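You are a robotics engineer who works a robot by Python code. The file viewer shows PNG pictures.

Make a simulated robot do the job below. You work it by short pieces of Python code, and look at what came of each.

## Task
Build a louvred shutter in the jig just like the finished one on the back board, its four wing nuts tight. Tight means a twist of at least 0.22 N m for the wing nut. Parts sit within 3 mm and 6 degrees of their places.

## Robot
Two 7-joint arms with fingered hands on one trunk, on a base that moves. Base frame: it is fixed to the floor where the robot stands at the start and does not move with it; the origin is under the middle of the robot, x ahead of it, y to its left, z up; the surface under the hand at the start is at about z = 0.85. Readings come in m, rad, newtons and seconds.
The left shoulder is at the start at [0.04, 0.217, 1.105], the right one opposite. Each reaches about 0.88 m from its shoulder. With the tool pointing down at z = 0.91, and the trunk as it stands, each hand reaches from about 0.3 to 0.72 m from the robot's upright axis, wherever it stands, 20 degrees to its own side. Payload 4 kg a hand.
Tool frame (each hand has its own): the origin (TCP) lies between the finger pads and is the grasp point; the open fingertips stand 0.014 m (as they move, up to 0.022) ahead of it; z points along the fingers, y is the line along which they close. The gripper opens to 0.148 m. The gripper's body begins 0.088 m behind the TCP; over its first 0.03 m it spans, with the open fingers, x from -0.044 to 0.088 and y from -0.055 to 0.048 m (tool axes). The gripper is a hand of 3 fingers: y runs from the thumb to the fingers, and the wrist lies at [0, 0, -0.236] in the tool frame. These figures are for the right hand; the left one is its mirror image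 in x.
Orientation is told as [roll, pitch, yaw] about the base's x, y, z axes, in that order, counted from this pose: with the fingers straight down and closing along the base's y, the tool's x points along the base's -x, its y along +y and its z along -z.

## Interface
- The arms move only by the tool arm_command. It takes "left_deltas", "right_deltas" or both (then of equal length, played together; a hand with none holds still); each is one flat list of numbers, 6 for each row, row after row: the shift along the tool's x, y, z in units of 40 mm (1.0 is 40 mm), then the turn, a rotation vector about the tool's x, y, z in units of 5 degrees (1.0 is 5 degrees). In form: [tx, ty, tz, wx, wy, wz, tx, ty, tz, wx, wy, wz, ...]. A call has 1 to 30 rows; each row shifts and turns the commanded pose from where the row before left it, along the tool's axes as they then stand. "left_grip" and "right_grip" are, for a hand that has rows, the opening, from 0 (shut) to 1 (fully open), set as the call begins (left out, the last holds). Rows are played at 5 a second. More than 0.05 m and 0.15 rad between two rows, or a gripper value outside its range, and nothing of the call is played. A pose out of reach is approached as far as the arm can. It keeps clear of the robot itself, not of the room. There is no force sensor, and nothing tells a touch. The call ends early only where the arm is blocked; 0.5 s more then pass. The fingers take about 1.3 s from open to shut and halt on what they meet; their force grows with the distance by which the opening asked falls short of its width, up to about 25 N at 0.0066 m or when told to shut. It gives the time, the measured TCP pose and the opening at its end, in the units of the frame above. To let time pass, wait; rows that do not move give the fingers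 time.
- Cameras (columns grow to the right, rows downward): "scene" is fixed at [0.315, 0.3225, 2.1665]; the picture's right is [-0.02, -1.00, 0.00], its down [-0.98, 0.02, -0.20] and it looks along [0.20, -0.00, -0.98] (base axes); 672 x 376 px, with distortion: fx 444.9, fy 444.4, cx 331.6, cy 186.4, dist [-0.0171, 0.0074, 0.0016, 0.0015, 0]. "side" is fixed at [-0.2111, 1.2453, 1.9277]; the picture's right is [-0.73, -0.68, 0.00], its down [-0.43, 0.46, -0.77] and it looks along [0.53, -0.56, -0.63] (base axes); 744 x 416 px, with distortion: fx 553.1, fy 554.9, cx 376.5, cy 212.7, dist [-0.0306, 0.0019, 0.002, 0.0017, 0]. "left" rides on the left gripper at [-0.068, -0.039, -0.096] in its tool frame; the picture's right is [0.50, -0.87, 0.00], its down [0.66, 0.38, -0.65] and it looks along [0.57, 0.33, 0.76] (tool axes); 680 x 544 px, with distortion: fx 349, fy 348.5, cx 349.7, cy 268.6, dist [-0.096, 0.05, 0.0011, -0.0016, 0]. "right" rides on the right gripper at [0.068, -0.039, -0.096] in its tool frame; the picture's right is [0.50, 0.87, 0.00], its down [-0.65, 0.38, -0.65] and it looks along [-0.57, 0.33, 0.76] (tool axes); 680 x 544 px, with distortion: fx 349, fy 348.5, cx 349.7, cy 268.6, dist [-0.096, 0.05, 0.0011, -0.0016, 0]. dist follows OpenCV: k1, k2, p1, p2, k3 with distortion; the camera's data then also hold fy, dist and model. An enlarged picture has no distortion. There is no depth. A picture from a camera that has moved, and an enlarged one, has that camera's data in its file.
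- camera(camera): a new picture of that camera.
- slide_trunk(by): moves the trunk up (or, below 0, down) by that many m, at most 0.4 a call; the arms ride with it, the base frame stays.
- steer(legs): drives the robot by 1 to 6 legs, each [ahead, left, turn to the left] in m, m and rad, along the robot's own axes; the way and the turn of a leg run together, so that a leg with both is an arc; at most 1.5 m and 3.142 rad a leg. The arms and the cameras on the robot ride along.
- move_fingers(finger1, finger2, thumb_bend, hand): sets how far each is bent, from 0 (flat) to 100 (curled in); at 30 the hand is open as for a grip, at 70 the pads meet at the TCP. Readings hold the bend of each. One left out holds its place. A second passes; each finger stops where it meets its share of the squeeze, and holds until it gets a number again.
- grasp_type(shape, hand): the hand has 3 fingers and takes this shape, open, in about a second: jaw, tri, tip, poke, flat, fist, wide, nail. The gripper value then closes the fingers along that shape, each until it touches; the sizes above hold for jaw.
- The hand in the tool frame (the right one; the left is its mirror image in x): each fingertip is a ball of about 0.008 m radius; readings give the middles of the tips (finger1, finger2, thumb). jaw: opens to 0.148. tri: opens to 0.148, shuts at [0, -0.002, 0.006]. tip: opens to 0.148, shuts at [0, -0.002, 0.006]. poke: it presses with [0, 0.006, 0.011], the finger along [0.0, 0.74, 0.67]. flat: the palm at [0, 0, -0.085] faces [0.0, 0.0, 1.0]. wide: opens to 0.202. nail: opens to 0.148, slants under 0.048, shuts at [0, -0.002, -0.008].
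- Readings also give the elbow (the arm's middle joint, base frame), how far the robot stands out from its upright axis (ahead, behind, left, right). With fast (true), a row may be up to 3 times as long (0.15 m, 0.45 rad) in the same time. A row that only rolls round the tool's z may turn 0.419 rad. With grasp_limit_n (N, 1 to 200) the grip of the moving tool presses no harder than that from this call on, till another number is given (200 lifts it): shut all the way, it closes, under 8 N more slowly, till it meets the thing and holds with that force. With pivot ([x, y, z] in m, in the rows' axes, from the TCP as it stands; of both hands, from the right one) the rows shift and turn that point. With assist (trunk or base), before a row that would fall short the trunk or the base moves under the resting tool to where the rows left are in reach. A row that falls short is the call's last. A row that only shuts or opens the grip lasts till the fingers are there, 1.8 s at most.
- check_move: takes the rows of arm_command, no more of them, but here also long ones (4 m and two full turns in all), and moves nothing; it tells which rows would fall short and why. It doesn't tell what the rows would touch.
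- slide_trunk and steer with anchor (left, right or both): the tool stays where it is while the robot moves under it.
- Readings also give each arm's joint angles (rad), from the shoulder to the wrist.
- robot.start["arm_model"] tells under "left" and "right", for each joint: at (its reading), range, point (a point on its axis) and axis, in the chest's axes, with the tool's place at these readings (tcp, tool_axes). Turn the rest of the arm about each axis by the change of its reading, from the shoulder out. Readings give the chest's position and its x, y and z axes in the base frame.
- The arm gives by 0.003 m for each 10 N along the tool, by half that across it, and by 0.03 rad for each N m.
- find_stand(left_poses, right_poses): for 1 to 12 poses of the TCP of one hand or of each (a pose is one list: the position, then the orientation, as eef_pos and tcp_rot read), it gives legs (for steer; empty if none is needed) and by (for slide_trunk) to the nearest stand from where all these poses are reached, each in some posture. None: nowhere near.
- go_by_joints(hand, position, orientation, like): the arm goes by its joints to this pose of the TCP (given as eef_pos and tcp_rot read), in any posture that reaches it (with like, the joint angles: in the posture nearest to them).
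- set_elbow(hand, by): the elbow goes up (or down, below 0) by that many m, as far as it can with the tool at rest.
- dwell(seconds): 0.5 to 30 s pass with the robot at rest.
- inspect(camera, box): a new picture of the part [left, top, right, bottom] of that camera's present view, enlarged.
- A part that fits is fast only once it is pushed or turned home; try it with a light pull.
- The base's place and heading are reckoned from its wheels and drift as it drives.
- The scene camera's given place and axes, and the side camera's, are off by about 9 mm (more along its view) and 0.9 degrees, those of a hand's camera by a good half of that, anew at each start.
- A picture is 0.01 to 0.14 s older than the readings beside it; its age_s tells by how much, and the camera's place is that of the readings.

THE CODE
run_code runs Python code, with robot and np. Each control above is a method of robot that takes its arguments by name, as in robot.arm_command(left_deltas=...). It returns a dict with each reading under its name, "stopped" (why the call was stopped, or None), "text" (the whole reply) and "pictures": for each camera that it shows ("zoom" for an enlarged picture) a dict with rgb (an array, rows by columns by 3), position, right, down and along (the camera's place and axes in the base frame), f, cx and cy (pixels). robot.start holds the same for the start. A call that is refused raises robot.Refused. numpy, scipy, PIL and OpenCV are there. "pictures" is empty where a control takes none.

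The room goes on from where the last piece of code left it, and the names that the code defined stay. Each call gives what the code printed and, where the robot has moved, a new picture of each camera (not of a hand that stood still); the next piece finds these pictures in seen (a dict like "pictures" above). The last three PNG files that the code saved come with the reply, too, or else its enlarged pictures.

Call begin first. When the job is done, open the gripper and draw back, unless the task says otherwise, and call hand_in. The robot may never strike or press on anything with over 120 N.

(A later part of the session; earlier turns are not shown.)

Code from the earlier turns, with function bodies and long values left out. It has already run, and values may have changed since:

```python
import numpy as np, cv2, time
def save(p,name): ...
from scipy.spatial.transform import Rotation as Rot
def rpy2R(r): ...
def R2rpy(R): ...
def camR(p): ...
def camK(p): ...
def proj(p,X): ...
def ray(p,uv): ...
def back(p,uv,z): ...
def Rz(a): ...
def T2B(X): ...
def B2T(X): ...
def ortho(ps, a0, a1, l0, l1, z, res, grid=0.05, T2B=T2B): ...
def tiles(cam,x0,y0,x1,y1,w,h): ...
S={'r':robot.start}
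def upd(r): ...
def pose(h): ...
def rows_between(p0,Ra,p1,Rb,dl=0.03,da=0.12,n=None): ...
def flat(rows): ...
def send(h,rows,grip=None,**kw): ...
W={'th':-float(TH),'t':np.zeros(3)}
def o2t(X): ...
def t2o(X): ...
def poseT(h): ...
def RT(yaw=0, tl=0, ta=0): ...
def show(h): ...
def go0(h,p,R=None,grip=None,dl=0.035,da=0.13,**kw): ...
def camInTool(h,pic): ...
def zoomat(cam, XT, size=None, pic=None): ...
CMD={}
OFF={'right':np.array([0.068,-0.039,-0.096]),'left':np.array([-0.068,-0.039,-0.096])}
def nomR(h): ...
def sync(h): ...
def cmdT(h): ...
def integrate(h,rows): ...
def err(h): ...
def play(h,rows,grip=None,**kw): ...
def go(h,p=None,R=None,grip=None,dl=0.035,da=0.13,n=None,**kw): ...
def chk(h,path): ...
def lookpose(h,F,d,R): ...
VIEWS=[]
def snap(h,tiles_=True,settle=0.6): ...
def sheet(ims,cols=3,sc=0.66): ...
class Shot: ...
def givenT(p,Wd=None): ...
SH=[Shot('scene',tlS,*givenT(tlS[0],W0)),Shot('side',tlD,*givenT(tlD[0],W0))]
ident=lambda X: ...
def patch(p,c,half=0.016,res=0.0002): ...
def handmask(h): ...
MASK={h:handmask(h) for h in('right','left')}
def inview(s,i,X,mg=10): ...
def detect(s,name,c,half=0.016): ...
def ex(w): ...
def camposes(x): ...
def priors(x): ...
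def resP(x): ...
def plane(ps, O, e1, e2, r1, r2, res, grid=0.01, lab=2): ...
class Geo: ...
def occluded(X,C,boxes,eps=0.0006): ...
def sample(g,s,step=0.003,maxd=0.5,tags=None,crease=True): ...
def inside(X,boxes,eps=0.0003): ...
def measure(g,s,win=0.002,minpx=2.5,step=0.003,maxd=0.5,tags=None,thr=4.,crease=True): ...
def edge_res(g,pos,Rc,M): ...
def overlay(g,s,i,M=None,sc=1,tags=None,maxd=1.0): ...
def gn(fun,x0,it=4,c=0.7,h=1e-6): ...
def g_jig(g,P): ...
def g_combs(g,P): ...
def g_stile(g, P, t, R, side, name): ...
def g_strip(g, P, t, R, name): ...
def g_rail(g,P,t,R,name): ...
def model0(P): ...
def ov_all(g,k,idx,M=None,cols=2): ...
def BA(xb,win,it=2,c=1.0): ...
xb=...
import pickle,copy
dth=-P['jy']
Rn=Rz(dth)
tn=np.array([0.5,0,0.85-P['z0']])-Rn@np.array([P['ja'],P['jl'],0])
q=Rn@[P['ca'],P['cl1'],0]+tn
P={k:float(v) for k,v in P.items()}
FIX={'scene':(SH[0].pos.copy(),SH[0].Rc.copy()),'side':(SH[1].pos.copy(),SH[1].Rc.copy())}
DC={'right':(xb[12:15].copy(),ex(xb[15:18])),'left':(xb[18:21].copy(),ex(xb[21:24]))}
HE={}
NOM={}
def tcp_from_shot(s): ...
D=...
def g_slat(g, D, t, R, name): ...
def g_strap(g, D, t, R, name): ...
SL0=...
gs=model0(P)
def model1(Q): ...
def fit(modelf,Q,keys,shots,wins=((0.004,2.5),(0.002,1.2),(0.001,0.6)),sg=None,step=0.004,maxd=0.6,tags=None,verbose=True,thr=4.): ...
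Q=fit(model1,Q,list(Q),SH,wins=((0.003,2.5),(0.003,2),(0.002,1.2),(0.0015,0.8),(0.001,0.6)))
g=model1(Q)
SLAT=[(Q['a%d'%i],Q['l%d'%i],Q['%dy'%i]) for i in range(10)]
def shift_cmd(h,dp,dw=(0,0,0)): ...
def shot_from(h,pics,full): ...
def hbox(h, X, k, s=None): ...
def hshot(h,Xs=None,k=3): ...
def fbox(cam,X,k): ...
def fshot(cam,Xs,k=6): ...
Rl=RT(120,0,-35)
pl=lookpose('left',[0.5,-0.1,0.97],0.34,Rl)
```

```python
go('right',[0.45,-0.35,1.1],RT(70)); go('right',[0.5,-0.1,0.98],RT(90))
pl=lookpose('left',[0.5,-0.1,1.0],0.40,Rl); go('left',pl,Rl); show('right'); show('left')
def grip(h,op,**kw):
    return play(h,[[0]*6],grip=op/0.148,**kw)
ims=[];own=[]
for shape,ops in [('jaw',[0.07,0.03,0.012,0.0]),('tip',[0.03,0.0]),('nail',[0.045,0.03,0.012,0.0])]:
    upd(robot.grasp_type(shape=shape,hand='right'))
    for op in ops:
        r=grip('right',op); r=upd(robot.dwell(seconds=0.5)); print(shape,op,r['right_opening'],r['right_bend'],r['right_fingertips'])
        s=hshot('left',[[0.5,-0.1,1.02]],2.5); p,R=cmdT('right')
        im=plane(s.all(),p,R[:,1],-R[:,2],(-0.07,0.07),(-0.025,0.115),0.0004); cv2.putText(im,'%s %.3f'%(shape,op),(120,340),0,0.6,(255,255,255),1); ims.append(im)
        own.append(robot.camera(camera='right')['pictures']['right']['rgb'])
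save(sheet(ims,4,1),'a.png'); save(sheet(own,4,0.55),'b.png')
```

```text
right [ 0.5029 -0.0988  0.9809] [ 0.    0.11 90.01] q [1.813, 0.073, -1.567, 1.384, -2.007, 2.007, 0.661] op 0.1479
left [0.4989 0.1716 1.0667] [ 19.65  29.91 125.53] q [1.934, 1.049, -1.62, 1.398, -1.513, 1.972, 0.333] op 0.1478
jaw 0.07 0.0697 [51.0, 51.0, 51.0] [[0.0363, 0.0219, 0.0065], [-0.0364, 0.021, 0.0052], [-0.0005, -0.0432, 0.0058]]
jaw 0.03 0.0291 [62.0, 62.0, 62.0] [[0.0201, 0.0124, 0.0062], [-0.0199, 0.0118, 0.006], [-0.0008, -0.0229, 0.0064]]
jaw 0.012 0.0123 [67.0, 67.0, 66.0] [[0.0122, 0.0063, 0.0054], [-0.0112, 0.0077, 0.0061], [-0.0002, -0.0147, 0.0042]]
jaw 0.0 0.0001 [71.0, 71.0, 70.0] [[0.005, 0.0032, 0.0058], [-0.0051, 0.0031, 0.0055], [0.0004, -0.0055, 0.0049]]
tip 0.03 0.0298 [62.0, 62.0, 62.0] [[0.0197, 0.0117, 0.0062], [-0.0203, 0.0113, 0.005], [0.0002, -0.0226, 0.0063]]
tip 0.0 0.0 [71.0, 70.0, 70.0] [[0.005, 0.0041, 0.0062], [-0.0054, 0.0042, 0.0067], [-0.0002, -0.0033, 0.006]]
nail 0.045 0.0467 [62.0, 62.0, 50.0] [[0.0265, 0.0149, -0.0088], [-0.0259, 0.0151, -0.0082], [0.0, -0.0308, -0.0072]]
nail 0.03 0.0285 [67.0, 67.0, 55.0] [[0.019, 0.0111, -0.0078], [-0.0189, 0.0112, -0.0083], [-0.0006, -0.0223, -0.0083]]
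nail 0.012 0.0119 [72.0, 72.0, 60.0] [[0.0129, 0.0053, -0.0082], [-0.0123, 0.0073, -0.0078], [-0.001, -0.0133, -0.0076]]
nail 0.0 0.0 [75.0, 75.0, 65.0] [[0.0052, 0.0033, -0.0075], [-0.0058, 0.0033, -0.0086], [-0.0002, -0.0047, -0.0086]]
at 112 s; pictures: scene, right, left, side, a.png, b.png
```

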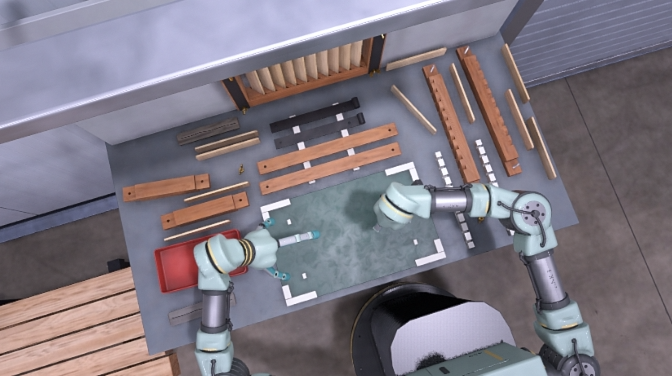

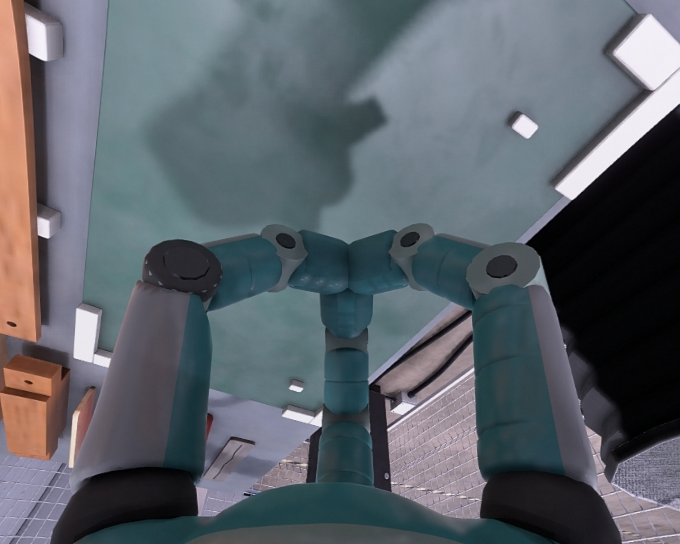

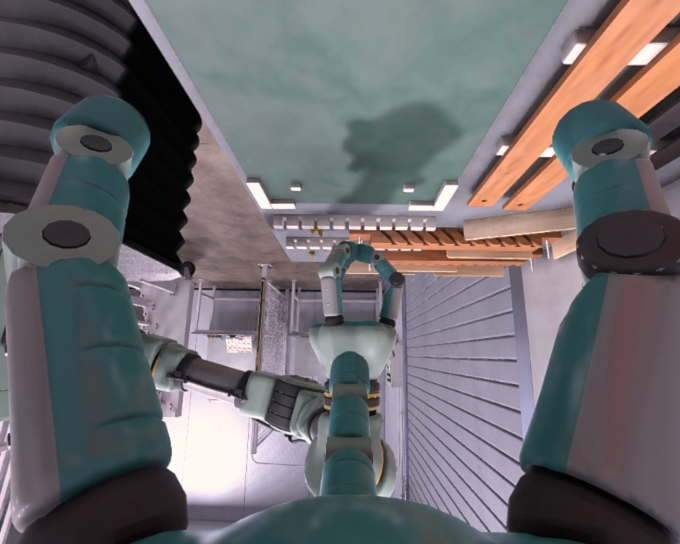

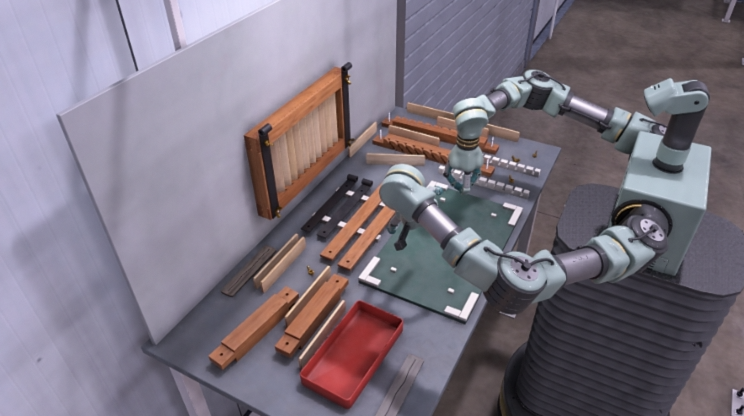

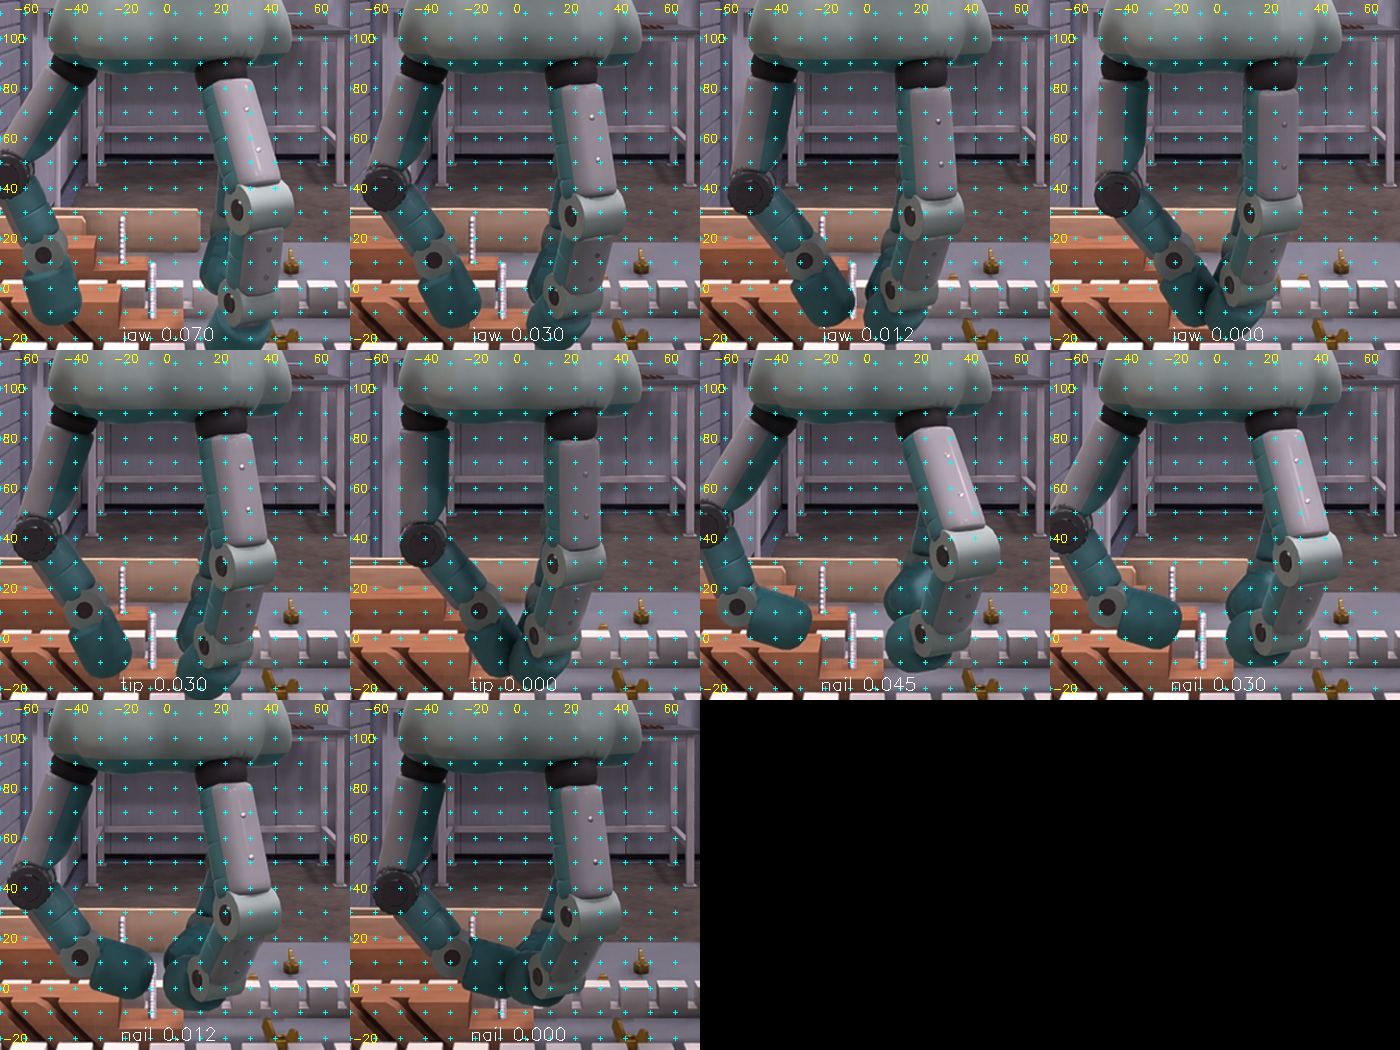

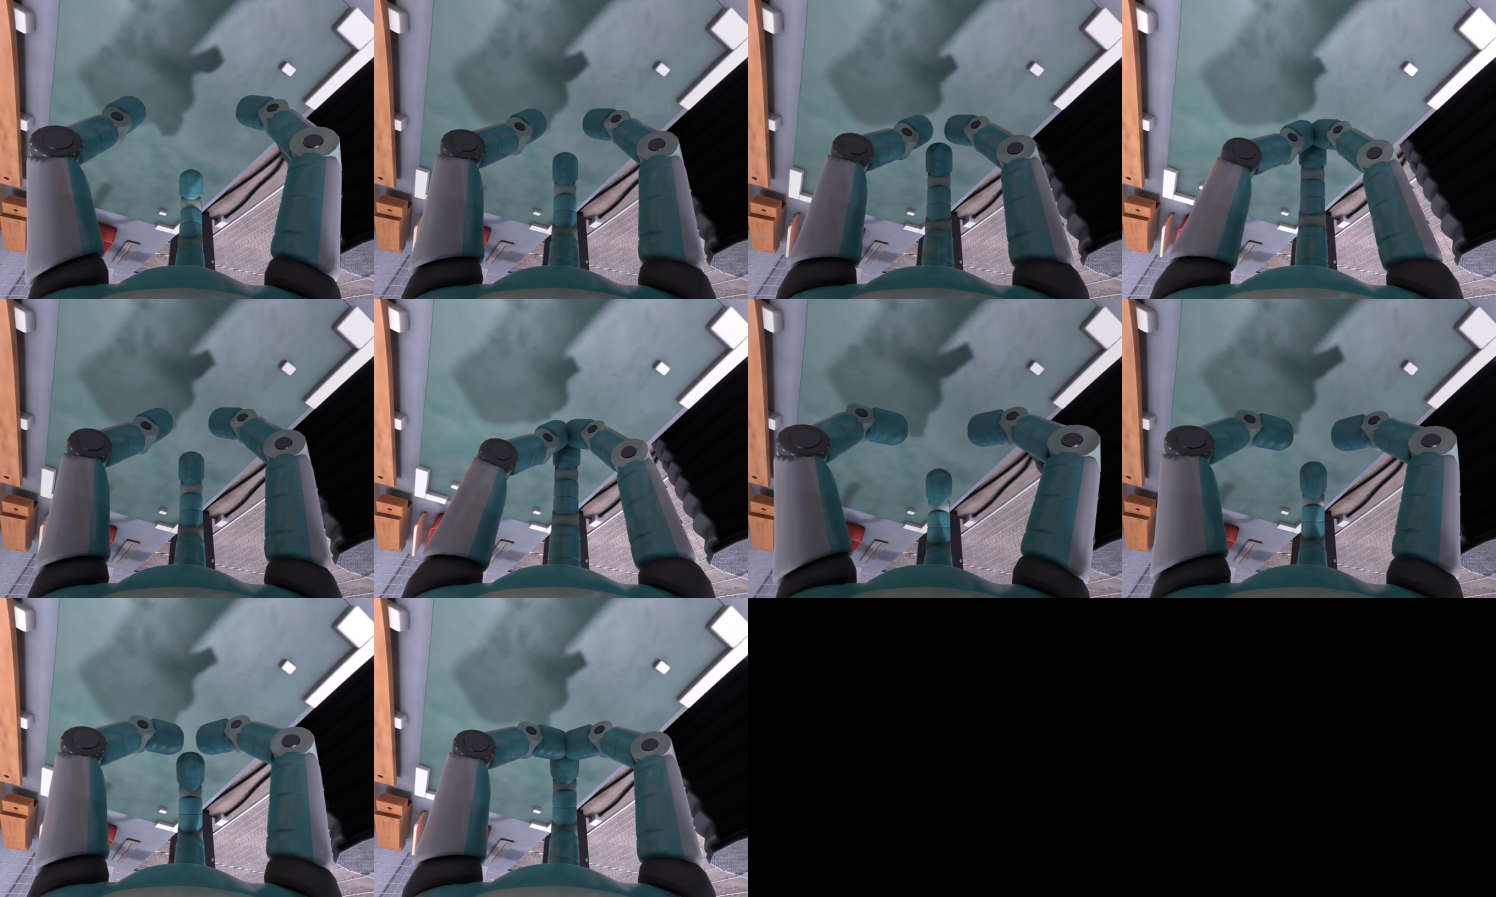

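```python
upd(robot.grasp_type(shape='jaw',hand='right'))
s1=fshot('scene',[[0.1,-0.15,0.95]],2.5); s2=fshot('side',[[0.1,-0.15,0.8]],1.6)
ims=[plane(s.all(),[0,0,z],[0,-1,0],[1,0,0],(-0.2,0.5),(-0.1,0.4),0.001,grid=0.05,lab=1) for z in (0.9,0.95) for s in (s1,s2)]
save(sheet(ims,2,1),'a.png')
save(robot.inspect(camera='left',box=[130,180,560,520])['pictures']['zoom'],'b.png')
```

```text
at 113 s; pictures: scene, right, side, a.png, b.png
```

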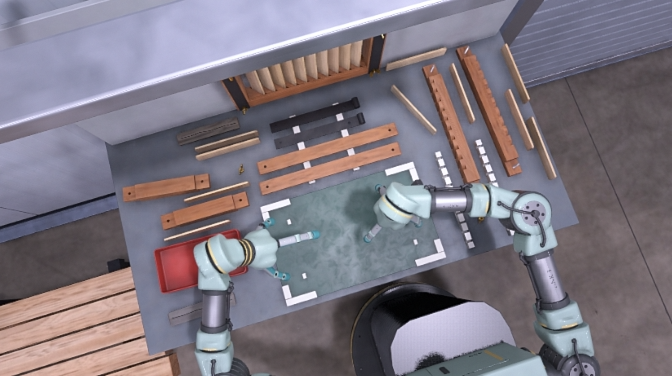

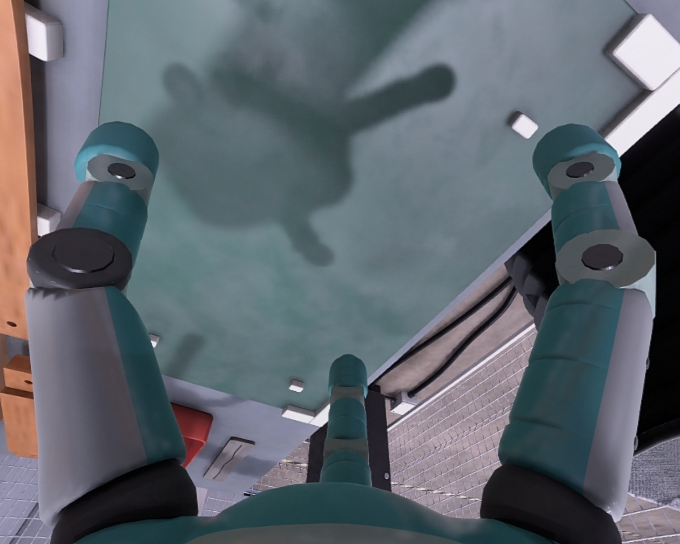

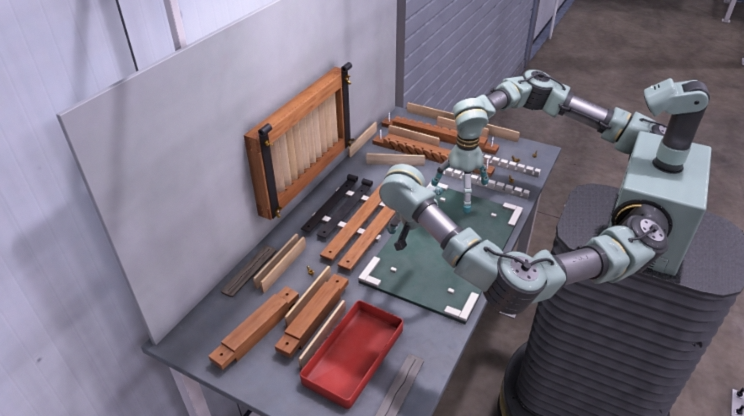

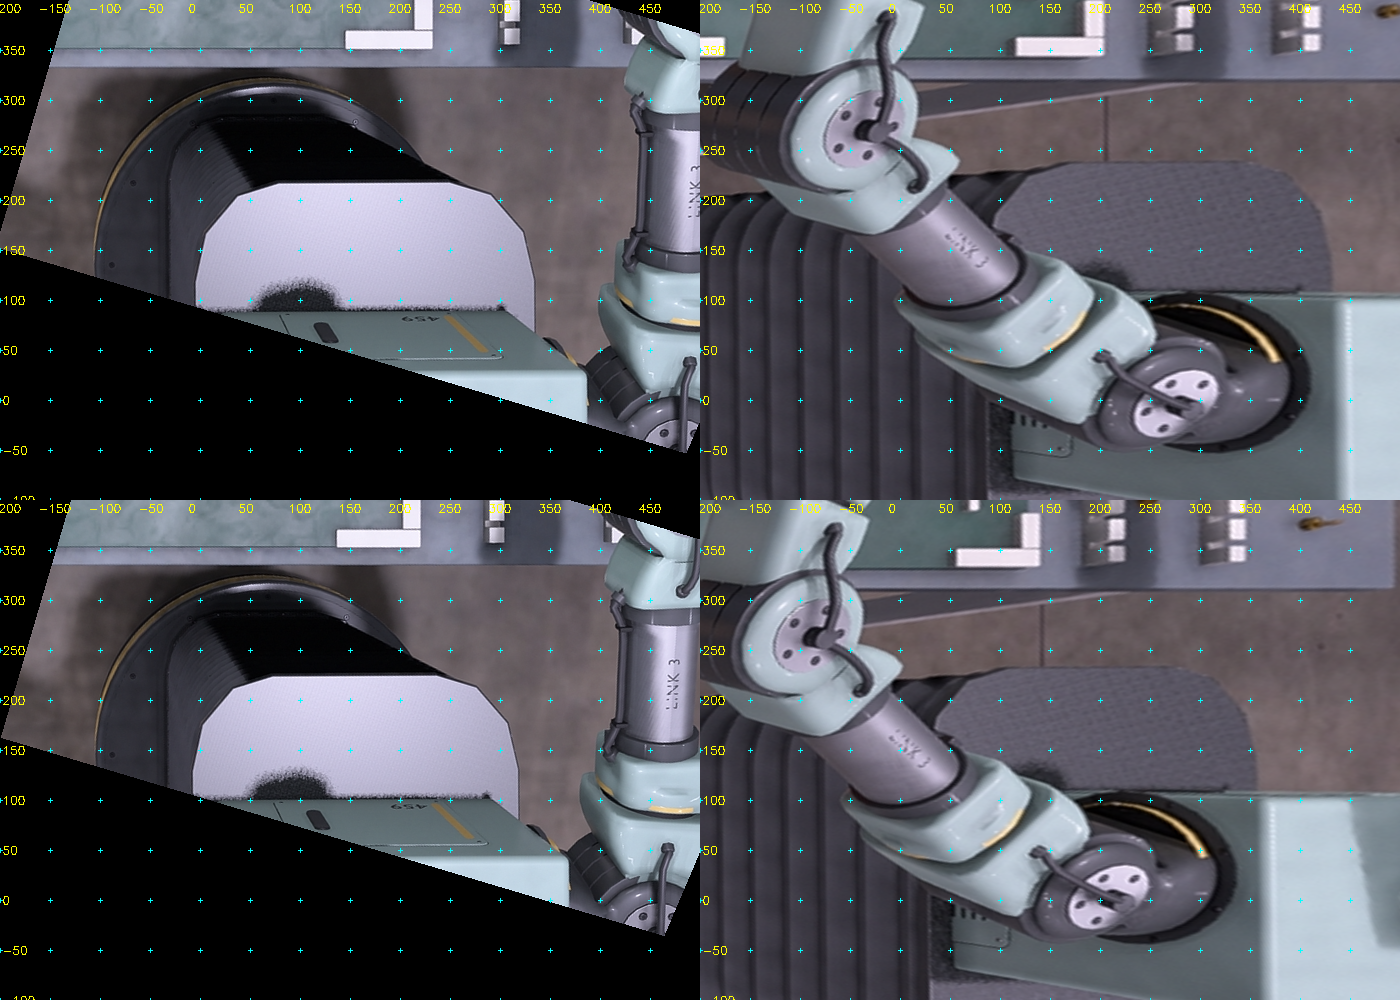

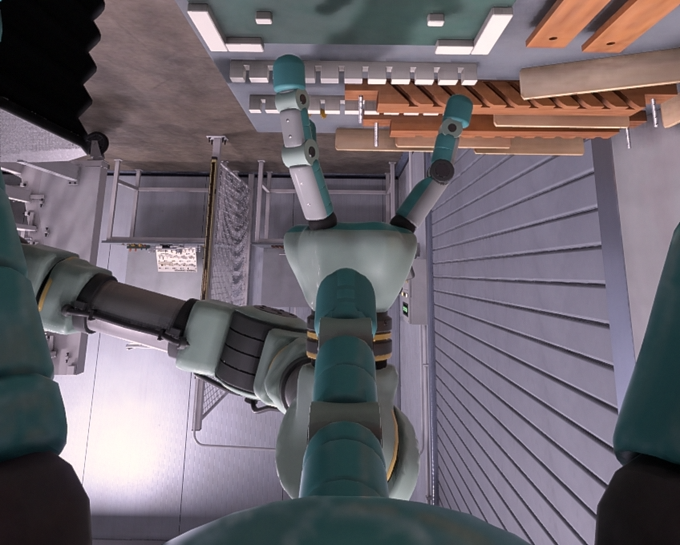

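```python
AM=robot.start['arm_model']
def fk(h,q,pts=False):
    m=AM[h]; R=np.eye(3); t=np.zeros(3); P_=[];A_=[]
    for i in range(7):
        a=np.array(m['axis'][i]); a=a/np.linalg.norm(a); p=np.array(m['point'][i]); P_.append(R@p+t); A_.append(R@a)
        Ri=ex(a*(q[i]-m['at'][i])); t=R@(p-Ri@p)+t; R=R@Ri
    p=R@np.array(m['tcp'])+t; Rt=R@np.array(m['tool_axes']).T
    return (p,Rt,np.array(P_),np.array(A_)) if pts else (p,Rt)
def ik(h,p,R,q0,it=60):
    q=np.array(q0,float); rg=np.array(AM[h]['range']); lo,hi=rg[:,0]+0.03,rg[:,1]-0.03
    for k in range(it):
        pp,Rr,P_,A_=fk(h,q,True); e=np.r_[p-pp,0.3*Rot.from_matrix(R@Rr.T).as_rotvec()]
        if np.linalg.norm(e)<3e-4: return q,True
        J=np.r_[np.cross(A_,pp-P_).T,0.3*A_.T]; free=np.ones(7)
        for _ in range(3):
            Jf=J*free; dq=Jf.T@np.linalg.solve(Jf@Jf.T+1e-4*np.eye(6),e); bad=((q<=lo)&(dq<0))|((q>=hi)&(dq>0))
            if not bad.any(): break
            free[bad]=0
        dq*=min(1,0.3/max(1e-9,np.abs(dq).max())); q=np.clip(q+dq,lo,hi)
    return q,False
def baseT():
    b=S['r']['robot x, y, heading']; return o2t([b[0],b[1],0])[:2], b[2]+W['th']
def inchest(stand,p,R,zc=1.105):
    Rb=Rz(np.radians(stand[2])); return Rb.T@(np.array(p)-[stand[0],stand[1],zc])-[0.004,0,0],Rb.T@R
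print(baseT()); b,hd=baseT(); print(fk('right',S['r']['right_joint angles'])[0], inchest((b[0],b[1],np.degrees(hd)),*poseT('right'))[0])
# floor map from the stored whole pictures
ps=[]
for v in [VIEWS[i] for i in (8,7,6,5,9,10,11)]:
    s=shot_from(v['h'],[dict(v['full'])],v['full']); im=v['full']['rgb'].copy(); im[MASK[v['h']]]=0; s.pics[0]['rgb']=im; ps.append(s.pic(0))
s=shot_from('left',[robot.start['pictures']['left']],robot.start['pictures']['left'])
s2=Shot('side',[robot.start['pictures']['side']],*FIX['side']); s1=Shot('scene',[robot.start['pictures']['scene']],*FIX['scene'])
f=lambda pp: plane(pp,[0,0,0],[0,-1,0],[1,0,0],(-1.6,1.8),(-1.6,1.3),0.005,grid=0.2,lab=2)
save(sheet([f(s.all()),f(s2.all()),f(s1.all()),f([ps[0]])],2,1),'a.png')
```

```text
(array([ 0.00190284, -0.1521215 ]), np.float64(0.006952772406651708))
[ 0.48995087  0.04607318 -0.11989548] [ 0.49732923  0.04979921 -0.12417675]
at 113 s; pictures: a.png
```

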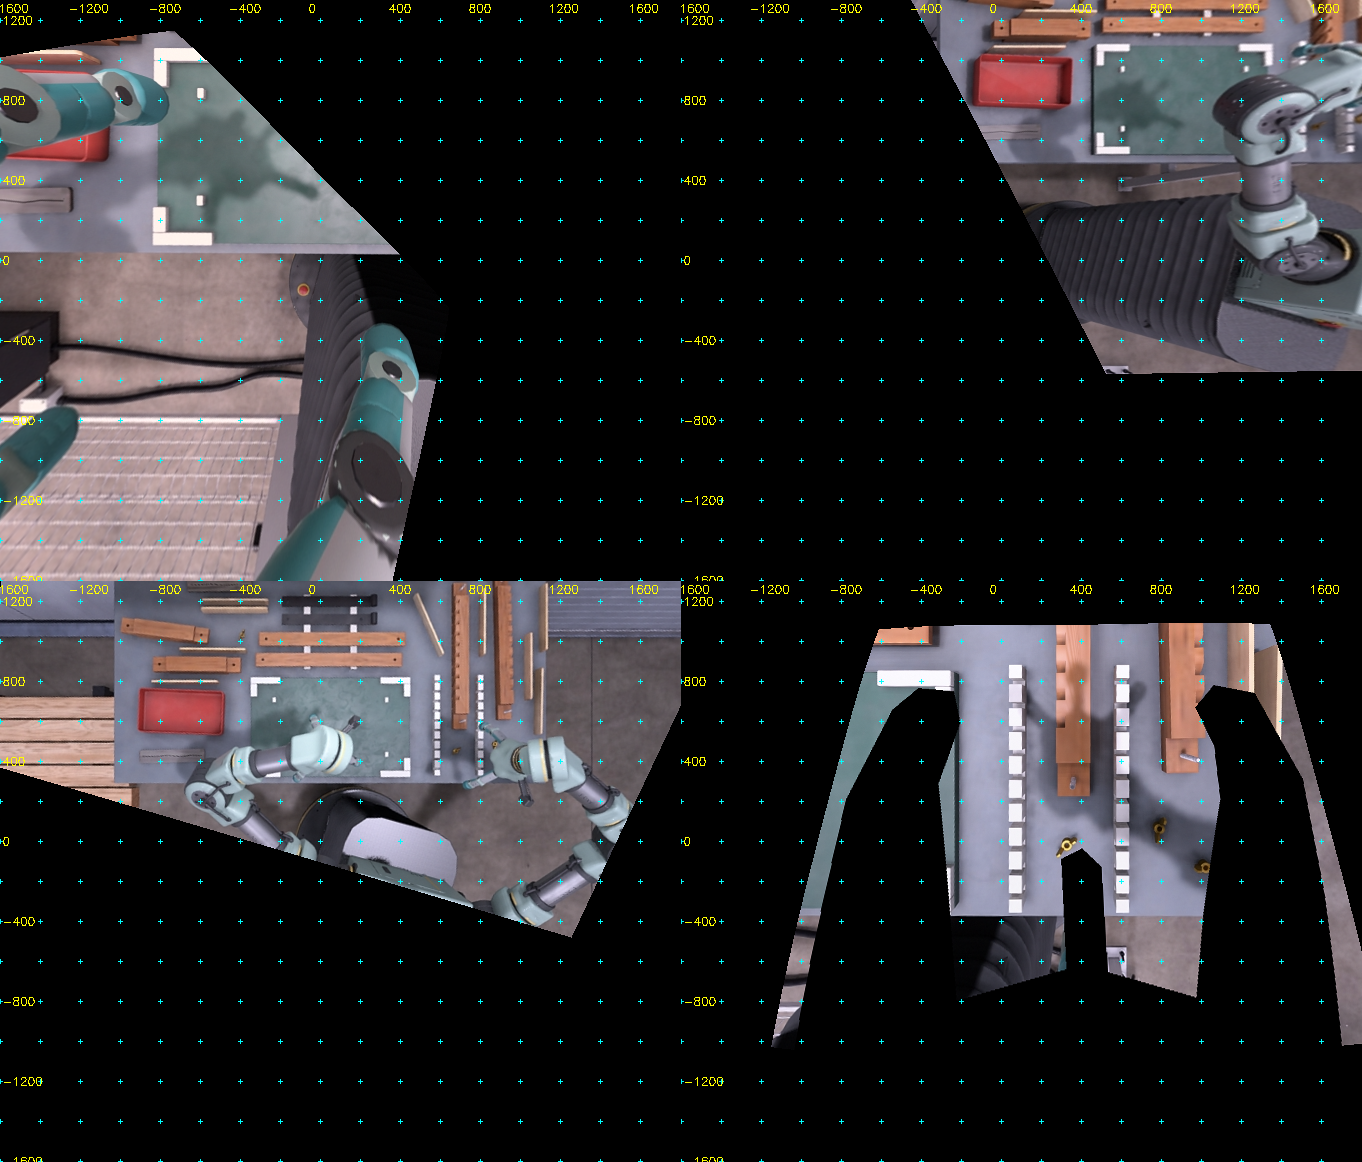

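```python
def colext(hd):
    c,s=abs(np.cos(np.radians(hd))),abs(np.sin(np.radians(hd))); return 0.14*c+0.07*s+0.10
def wristd(h,stand,p,R):
    pc,Rc=inchest(stand,p,R); w=pc-0.236*Rc[:,2]; return np.linalg.norm(w-np.array([0.036,0.217*(1 if h=='left' else -1),0]))
Q0={'right':[1.9,0.6,-1.6,1.5,-2.0,2.1,0.5],'left':[1.9,0.6,-1.6,1.5,-2.0,2.1,0.5]}
def reach(h,stand,p,R):
    pc,Rc=inchest(stand,p,R); best=None
    for q7 in(0,2,-2):
        q0=np.array(Q0[h]); q0[6]=q7; q,ok=ik(h,pc,Rc,q0,120)
        if ok: return q
    return None
poses={'A':([0.714,-0.39,0.878],RT(180)),'B':([0.743,-0.52,0.878],RT(180)),'pA':([0.39,0,0.89],RT(90)),'pB':([0.61,0,0.89],RT(90)),
't1':([0.805,-0.294,0.888],RT(203)),'t2':([0.813,-0.456,0.888],RT(180)),'t3':([0.827,-0.639,0.888],RT(180)),'t5':([0.577,-0.625,0.888],RT(180)),'t0':([0.95,-0.357,0.885],RT(90,-45)),
'i0':([0.5,0.13,0.89],RT(180,0,45)),'i9':([0.5,-0.16,0.89],RT(180,0,45))}
for hd,l in[(30,-0.3),(45,-0.3),(60,-0.35),(75,-0.38),(90,-0.42)]:
    st=(0.33-0.025-colext(hd),l,hd); print(np.round(st,3))
    for k,(p,R) in poses.items():
        q=reach('right',st,p,R); print('  ',k,round(wristd('right',st,p,R),3),None if q is None else np.round(q,2))
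```

```text
[ 0.049 -0.3   30.   ]
   A 0.528 [ 1.74  0.97 -1.82  1.43 -2.01  1.78 -1.16]
   B 0.554 [ 1.79  1.15 -1.9   1.28 -2.01  1.79 -1.49]
   pA 0.509 [ 1.55 -0.   -1.48  1.53 -2.28  2.04  1.37]
   pB 0.628 [ 1.6  -0.03 -1.58  0.66 -2.17  1.94  0.59]
   t1 0.638 [ 1.66  0.46 -1.88  0.52 -1.88  1.84 -1.99]
   t2 0.622 [ 1.71  0.81 -1.89  0.75 -1.92  1.82 -1.71]
   t3 0.658 None
   t5 0.416 [ 1.95  1.72 -1.83  1.95 -2.29  2.09 -1.52]
   t0 0.604 [ 1.43  0.73 -1.47  0.92 -2.56  1.13  0.61]
   i0 0.532 [ 1.34  0.16 -1.37  1.4  -2.26  1.08 -0.09]
   i9 0.342 [ 1.22  0.97 -1.32  2.24 -2.2   1.05 -0.03]
[ 0.057 -0.3   45.   ]
   A 0.477 [ 1.84  1.41 -1.87  1.69 -2.13  1.87 -1.11]
   B 0.514 [ 1.94  1.61 -1.9   1.51 -2.24  1.98 -1.53]
   pA 0.452 [ 1.52  0.3  -1.44  1.8  -2.3   2.09  1.57]
   pB 0.565 [ 1.59  0.45 -1.54  1.21 -2.21  1.97  0.9 ]
   t1 0.582 [ 1.78  1.01 -1.9   1.1  -1.96  1.79 -1.69]
   t2 0.576 [ 1.87  1.31 -1.94  1.14 -2.06  1.86 -1.57]
   t3 0.627 [ 1.93  1.42 -2.    0.69 -2.09  1.9  -2.14]
   t5 0.394 [ 1.77  2.15 -1.58  2.05 -2.37  2.2  -1.66]
   t0 0.552 [ 1.48  1.21 -1.62  1.29 -2.59  1.16  0.82]
   i0 0.471 [ 1.33  0.51 -1.37  1.71 -2.4   1.12  0.17]
   i9 0.284 [ 1.2   1.35 -1.36  2.46 -2.31  0.94  0.21]
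[ 0.074 -0.35  60.   ]
   A 0.433 [ 1.89  1.75 -1.8   1.88 -2.29  2.05 -1.08]
   B 0.471 [ 1.83  1.97 -1.67  1.72 -2.4   2.15 -1.52]
   pA 0.438 [ 1.5   0.49 -1.41  1.86 -2.32  2.11  1.69]
   pB 0.536 [ 1.58  0.72 -1.52  1.38 -2.23  1.99  1.05]
   t1 0.539 [ 1.9   1.37 -1.94  1.37 -2.1   1.88 -1.54]
   t2 0.532 [ 1.97  1.71 -1.83  1.41 -2.37  2.1  -1.54]
   t3 0.586 [ 1.79  1.88 -1.57  1.07 -2.46  2.13 -2.08]
   t5 0.357 [ 1.67  2.51 -1.49  2.19 -2.3   2.14 -1.59]
   t0 0.508 [ 1.72  1.55 -1.9   1.53 -2.67  1.25  0.95]
   i0 0.447 [ 1.33  0.73 -1.38  1.82 -2.5   1.15  0.35]
   i9 0.243 None
[ 0.101 -0.38  75.   ]
   A 0.393 [ 1.77  2.12 -1.62  2.05 -2.36  2.15 -1.08]
   B 0.439 [ 1.69  2.36 -1.54  1.86 -2.35  2.11 -1.49]
   pA 0.404 [ 1.47  0.72 -1.38  2.   -2.32  2.14  1.85]
   pB 0.492 [ 1.57  1.04 -1.5   1.62 -2.23  2.01  1.22]
   t1 0.495 [ 1.94  1.78 -1.79  1.6  -2.38  2.14 -1.58]
   t2 0.496 [ 1.76  2.09 -1.56  1.6  -2.43  2.19 -1.54]
   t3 0.561 [ 1.62  2.28 -1.49  1.24 -2.34  2.07 -2.  ]
   t5 0.343 None
   t0 0.467 [ 1.83  1.96 -1.88  1.73 -2.83  1.43  0.85]
   i0 0.405 [ 1.33  1.01 -1.42  2.   -2.61  1.19  0.56]
   i9 0.198 None
[ 0.135 -0.42  90.   ]
   A 0.362 [ 1.69  2.46 -1.54  2.17 -2.32  2.13 -1.03]
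   B 0.415 None
   pA 0.382 [ 1.45  0.93 -1.34  2.09 -2.31  2.14  1.98]
   pB 0.46 [ 1.57  1.33 -1.51  1.77 -2.22  2.    1.34]
   t1 0.461 [ 1.77  2.11 -1.57  1.76 -2.42  2.2  -1.53]
   t2 0.468 [ 1.66  2.45 -1.49  1.73 -2.35  2.13 -1.46]
   t3 0.541 None
   t5 0.333 None
   t0 0.435 [ 1.62  2.29 -1.75  1.88 -2.83  1.42  0.96]
   i0 0.377 [ 1.36  1.25 -1.49  2.11 -2.69  1.22  0.73]
   i9 0.164 None
at 113 s; pictures: none, as the robot has not moved
```

```python
src2=r'''
def finger_pts(tip,shape='jaw'):
    tip=np.array(tip,float); r=np.hypot(tip[0],tip[1]); return r
FD={'right':[np.array([0.866,0.5]),np.array([-0.866,0.5]),np.array([0,-1.])],'left':[np.array([-0.866,0.5]),np.array([0.866,0.5]),np.array([0,-1.])]}
def hand_caps(h,p,R,tips=None,pad=0.0):
    tips=np.array(S['r'][h+'_fingertips'] if tips is None else tips); caps=[]
    for d,tip in zip(FD[h],tips):
        r=tip[:2]@d; xs=[0.0055,0.0147,0.023,0.0432,0.082,0.12]
        kr=np.interp(r,xs,[0.043,0.050,0.056,0.067,0.076,0.084]); kz=np.interp(r,xs,[-0.038,-0.039,-0.04,-0.045,-0.052,-0.06])
        jr=np.interp(r,xs,[0.020,0.028,0.037,0.053,0.081,0.108]); jz=np.interp(r,xs,[-0.011,-0.011,-0.011,-0.013,-0.016,-0.026])
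        if tip[2]<-0.004 and r<0.05: jr=r+0.022; jz=-0.0125; kr=np.interp(r,[0.005,0.031],[0.053,0.07]); kz=-0.043
        pts=[np.r_[d*0.04,-0.087],np.r_[d*kr,kz],np.r_[d*jr,jz],np.r_[d*r,tip[2]]]
        for a,b,rr in zip(pts,pts[1:],(0.012,0.0115,0.0105)): caps.append((p+R@a,p+R@b,rr+pad))
    return caps
def robot_caps(own=None,poses=None):
    caps=[]
    for h in('left','right'):
        p,R=(poses or {}).get(h) or cmdT(h); caps+=hand_caps(h,p,R,pad=0.001 if h==own else 0.003)
        if h==own: continue
        el=o2t(S['r'][h+'_elbow']); w=p-0.236*R[:,2]; ch=np.array(S['r']['chest axes']).T
        sh=o2t(np.array(S['r']['chest position'])+ch@[0.036,0.217*(1 if h=='left' else -1),0])
        caps+=[(p-0.14*R[:,2],w,0.062),(w,el,0.06),(el,sh,0.065),(p+R@OFF[h],p-0.14*R[:,2],0.025)]
    return caps
def cap_occ(X,C,caps):
    out=np.zeros(len(X),bool); d1=X-C; a=(d1*d1).sum(1)
    for A,B,r in caps:
        d2=B-A; e=d2@d2; rr=C-A; f=d2@rr; c=d1@rr; b=d1@d2; den=np.maximum(a*e-b*b,1e-12)
        s=np.clip((b*f-c*e)/den,0,1); t=np.clip((b*s+f)/e,0,1); s=np.clip((b*t-c)/a,0,1)
        out|=np.linalg.norm(C+s[:,None]*d1-(A+t[:,None]*d2),axis=1)<r
    return out
def inview(s,i,X,mg=10):
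    p=s.pic(i); X=np.atleast_2d(X); Xc=(X-s.pos)@s.Rc; uv=proj(p,X); h,w=p['rgb'].shape[:2]
    ok=(Xc[:,2]>0.02)&(uv[:,0]>mg)&(uv[:,0]<w-mg)&(uv[:,1]>mg)&(uv[:,1]<h-mg)&(np.hypot(Xc[:,0],Xc[:,1])<1.6*Xc[:,2])
    if s.name in MASK: ok&=Xc[:,1]<0.6*Xc[:,2]
    if hasattr(s,'caps'):
        caps=s.caps
        if s.name in MASK:
            pp,RR=tcp_from_shot(s); caps=caps+hand_caps(s.name,pp,RR,s.tips,0.001)
        if ok.any(): ok[ok]=~cap_occ(X[ok],s.pos,caps)
    elif s.name in MASK:
        f=dict(robot.start['pictures'][s.name]); f['position']=s.pos; f['right'],f['down'],f['along']=s.Rc.T
        u=np.round(np.nan_to_num(np.clip(proj(f,X),-1e4,1e4))).astype(int); ok&=~MASK[s.name][np.clip(u[:,1],0,543),np.clip(u[:,0],0,679)]
    return ok
TILES=[(0,0,340,272),(340,0,680,272),(0,200,340,472),(340,200,680,472),(170,60,510,332)]
def hshot(h,Xs=None,k=3,tiles=None):
    full=robot.camera(camera=h)['pictures'][h]
    boxes=(TILES if (Xs is None or tiles) else [])+([] if Xs is None else [hbox(h,X,k) for X in Xs])
    s=shot_from(h,[robot.inspect(camera=h,box=list(b))['pictures']['zoom'] for b in boxes],full)
    o='left' if h=='right' else 'right'; caps=robot_caps(own=h); s.caps=caps[9:] if h=='left' else caps[:-9]; s.tips=np.array(S['r'][h+'_fingertips'])
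    return s
def fshot(cam,Xs,k=6):
    s=Shot(cam,[robot.inspect(camera=cam,box=fbox(cam,X,k))['pictures']['zoom'] for X in Xs],*FIX[cam]); s.caps=robot_caps(); return s
def locate(s,g,wins=((0.003,2.5),(0.0015,1.),(0.001,0.6)),tags=None,sp=0.002,sr=0.004,maxd=0.55,verbose=True):
    pos0,R0_=s.pos.copy(),s.Rc.copy(); x=np.zeros(6); sg=np.array([sp]*3+[sr]*3)
    for win,c in wins:
        M=measure(g,s,win=win,step=0.003,maxd=maxd,tags=tags)
        if M is None or len(M['e'])<20: print('locate: too few edges'); return s
        M['w']=M['w']/max(1,np.sqrt(len(M['w'])/400))
        def fun(x): return np.r_[edge_res(g,pos0+x[:3],ex(x[3:])@R0_,M),x/sg],6
        x,H=gn(fun,x,2,c); s.pos,s.Rc=pos0+x[:3],ex(x[3:])@R0_
    r=fun(x)[0][:-6]; s.M=M; s.q=(len(r),np.median(np.abs(r)),np.mean(np.abs(r)<0.6)); s.sd=np.sqrt(np.diag(np.linalg.inv(H)))
    if verbose: print('locate',s.name,'n %d med %.2f inl %.2f'%s.q,'shift',np.round(x*1000,1),'sd',np.round(s.sd*1000,1))
    return s
def coarse(s,g,rng=0.024,rth=0.03,tags=None):
    c=Shot(s.name,[s.full],s.pos,s.Rc); c.caps=s.caps; c.tips=s.tips
    e,t,sg,X,N,T=sample(g,c,0.006,0.5,tags); ok=inview(c,0,X,20); X,T=X[ok],T[ok]; p=c.pic(0)
    im=cv2.GaussianBlur(s.full['rgb'].astype(np.float32),(0,0),1.5); gx=cv2.Sobel(im,-1,1,0)/8; gy=cv2.Sobel(im,-1,0,1)/8
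    tv=proj(p,X+T*1e-4)-proj(p,X); tv/=np.linalg.norm(tv,axis=1,keepdims=True); cen=X.mean(0); best=(-1,)
    for th in np.arange(-rth,rth+1e-6,0.006):
        Xr=(X-cen)@Rz(th).T+cen
        for da in np.arange(-rng,rng+1e-6,0.002):
            for dl in np.arange(-rng,rng+1e-6,0.002):
                u=np.round(proj(p,Xr+[da,dl,0])).astype(int); u0=np.clip(u[:,0],0,679); u1=np.clip(u[:,1],0,543)
                sc_=np.minimum(np.linalg.norm(-gx[u1,u0]*tv[:,1:]+gy[u1,u0]*tv[:,:1],axis=1),12).mean()
                if sc_>best[0]: best=(sc_,th,da,dl)
    _,th,da,dl=best; print('coarse',np.round(best,3))
    s.pos=Rz(-th)@(s.pos-cen-[da,dl,0])+cen; s.Rc=Rz(-th)@s.Rc; return s
def fixW(shots):
    # turn and shift the odometry frame so that given camera places agree with the located ones
    th=[];
    for s in shots:
        Rg=camR(s.full)@DC[s.name][1]; th.append(Rot.from_matrix(s.Rc@Rg.T).as_rotvec()[2])
    W['th']=float(np.mean(th)); t=[s.pos-Rz(W['th'])@(s.full['position']+camR(s.full)@DC[s.name][0]) for s in shots]
    t=np.mean(t,0); W['t']=np.r_[t[:2],W['t'][2]]; print('W',np.round(W['th'],4),np.round(W['t'],4),'dz',round(t[2]-W['t'][2],4))
def drive(a,l,hd):
    b,h0=baseT(); dth=np.radians(hd)-h0; d=Rz(-h0)[:2,:2]@(np.array([a,l])-b)
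    if abs(dth)>1e-4:
        V=np.array([[np.sin(dth),-(1-np.cos(dth))],[1-np.cos(dth),np.sin(dth)]])/dth; d=np.linalg.solve(V,d)
    return steer_legs([[float(d[0]),float(d[1]),float(dth)]])
def steer_legs(legs):
    b0=np.array(S['r']['robot x, y, heading']); r=upd(robot.steer(legs=legs)); r=upd(robot.dwell(seconds=0.5)); b1=np.array(r['robot x, y, heading'])
    Rr=Rz(b1[2]-b0[2])
    for h in CMD:
        p,R=CMD[h]; CMD[h]=(Rr@(p-[b0[0],b0[1],0])+[b1[0],b1[1],0],Rr@R)
    b,hd=baseT(); print('base',np.round(b,3),round(np.degrees(hd),1),[np.round(np.r_[err(h)]*1000,1) for h in CMD]); return r
'''
open('loc.py','w').write(src2); exec(src2)
# the parts as they lie: name -> (kind, t, R)
PARTS={'A':('stile+',np.array([P['Aa'],P['Al'],0.85]),Rz(P['Ay'])),'B':('stile-',np.array([P['Ba'],P['Bl'],0.85]),Rz(P['By']))}
for n in('s1','s2'): PARTS[n]=('strip',np.array([P[n+'a'],P[n+'l'],0.85+P['sz']]),Rz(np.pi/2+P[n+'y']))
for n in('r1','r2'): PARTS[n]=('rail',np.array([P[n+'a'],P[n+'l'],0.85]),Rz(np.pi/2+P[n+'y']))
for n in('k1','k2'): PARTS[n]=('strap',np.array([Q[n+'a'],Q[n+'l'],0.85+D['Kz']]),Rz(-np.pi/2+Q[n+'y']))
for i,(a,l,y) in enumerate(SLAT): PARTS['t%d'%i]=('slat',np.array([a,l,0.85+D['Th']/2]),Rz(y))
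def g_part(g,name,kind,t,R):
    if kind[:5]=='stile': g_stile(g,P,t,R,1 if kind[5]=='+' else -1,name)
    elif kind=='strip': g_strip(g,P,t,R,name)
    elif kind=='rail': g_rail(g,P,t,R,name)
    elif kind=='strap': g_strap(g,D,t,R,name)
    elif kind=='slat': g_slat(g,D,t,R,name)
def world(skip=()):
    g=Geo(); g_jig(g,P); g_combs(g,P)
    for n,(k,t,R) in PARTS.items():
        if n not in skip: g_part(g,n,k,t,R)
    return g.done()
go('right',[0.47,-0.3,1.06],RT(120)); go('left',[0.42,0.15,1.1],RT(120))
drive(0.0,-0.33,52)
```

```text
base [-0.001 -0.328] 52.4 [array([ 1.1, -0.3,  0.1,  2. , -0.3,  1.7]), array([-4.4, -4.7,  2.1, -3. ,  0.4,  8.7])]
at 120 s; pictures: scene, right, left, side
```

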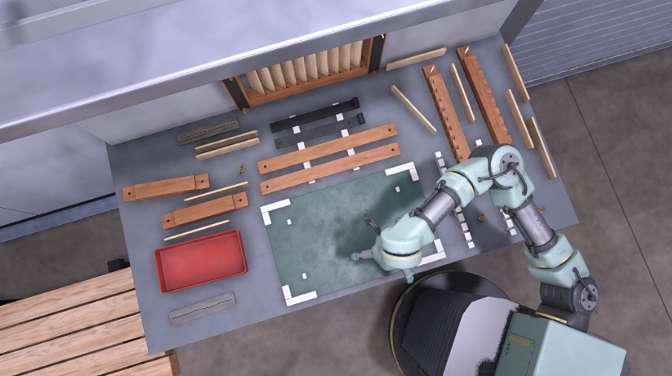

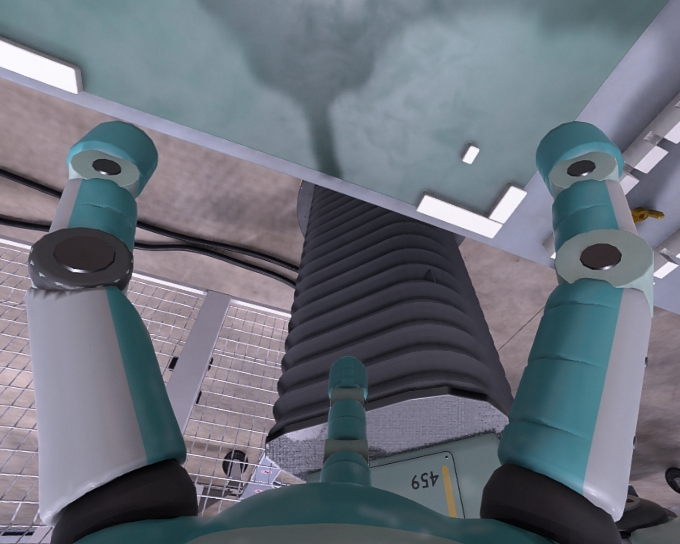

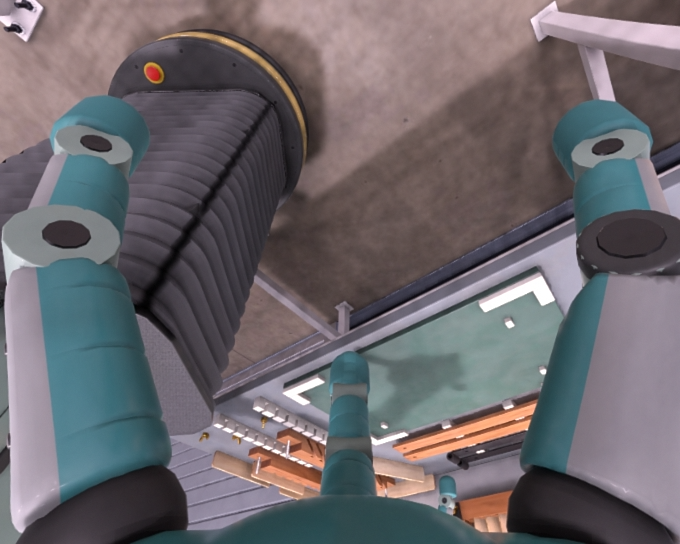

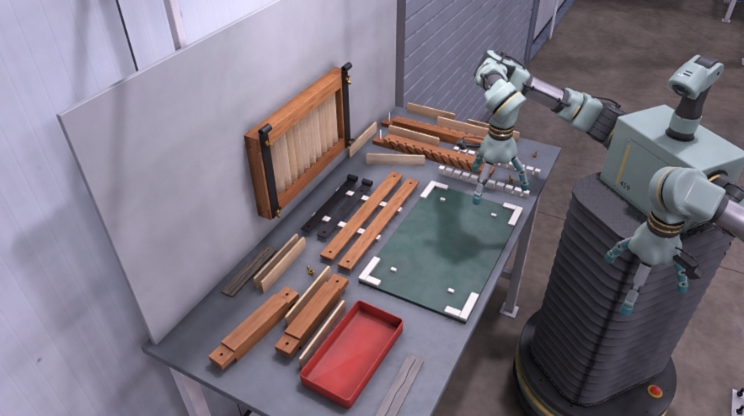

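```python
s1=fshot('scene',[[0.15,-0.33,0.95]],2.5)
save(plane(s1.all(),[0,0,0.985],[0,-1,0],[1,0,0],(0.0,0.7),(-0.05,0.4),0.0007,grid=0.05,lab=1),'a.png')
print(S['r']['text'])
go('right',[0.53,-0.15,1.03],RT(150)); upd(robot.dwell(seconds=0.5))
g=world(); s=hshot('right'); coarse(s,g); locate(s,g,sp=0.005,sr=0.008); save(sheet([overlay(g,s,i) for i in range(4)],2,0.8),'b.png')
```

```text
clock: 120.0
left_eef_pos: [-0.0804, 0.3256, 1.1019]
left_tcp_rot: [0.003, 0.0, -3.002]
left_opening: 0.1478
left_shape: jaw
left_bend: [30.0, 30.0, 30.0]
left_fingertips: [[-0.0713, 0.0407, 0.0058], [0.0712, 0.0416, 0.0068], [-0.0004, -0.082, 0.0054]]
left_joint angles: [2.285, 0.932, -1.787, 1.82, -1.904, 2.288, 0.592]
left_elbow: [-0.3269, 0.2213, 1.2573]
right_eef_pos: [0.3586, 0.2053, 1.0599]
right_tcp_rot: [-0.002, 0.0, -3.009]
right_opening: 0.1468
right_shape: jaw
right_bend: [30.0, 30.0, 31.0]
right_fingertips: [[0.0708, 0.0411, 0.0058], [-0.0707, 0.0411, 0.0061], [-0.0005, -0.0818, 0.0062]]
right_joint angles: [2.039, 0.585, -1.627, 1.731, -1.88, 2.108, -0.072]
right_elbow: [0.5282, -0.0142, 1.2466]
trunk travel left (down, up): [-0.275, 0.231]
robot x, y, heading: [0.0418, -0.1706, 1.185]
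stands out: [0.562, 0.276, 0.566, 0.458]
chest position: [0.0457, -0.1683, 1.1041]
chest axes: [[0.3708, 0.9287, -0.0042], [-0.9287, 0.3708, -0.0007], [0.0009, 0.0042, 1.0]]
coarse [ 9.828e+00  1.800e-02 -4.000e-03  8.000e-03]
locate right n 483 med 0.10 inl 0.91 shift [-0.8 -1.6 -0.2  1.7 -1.8  1.7] sd [0.4 0.3 0.3 0.7 1.3 0.6]
at 123 s; pictures: scene, right, side, a.png, b.png
```

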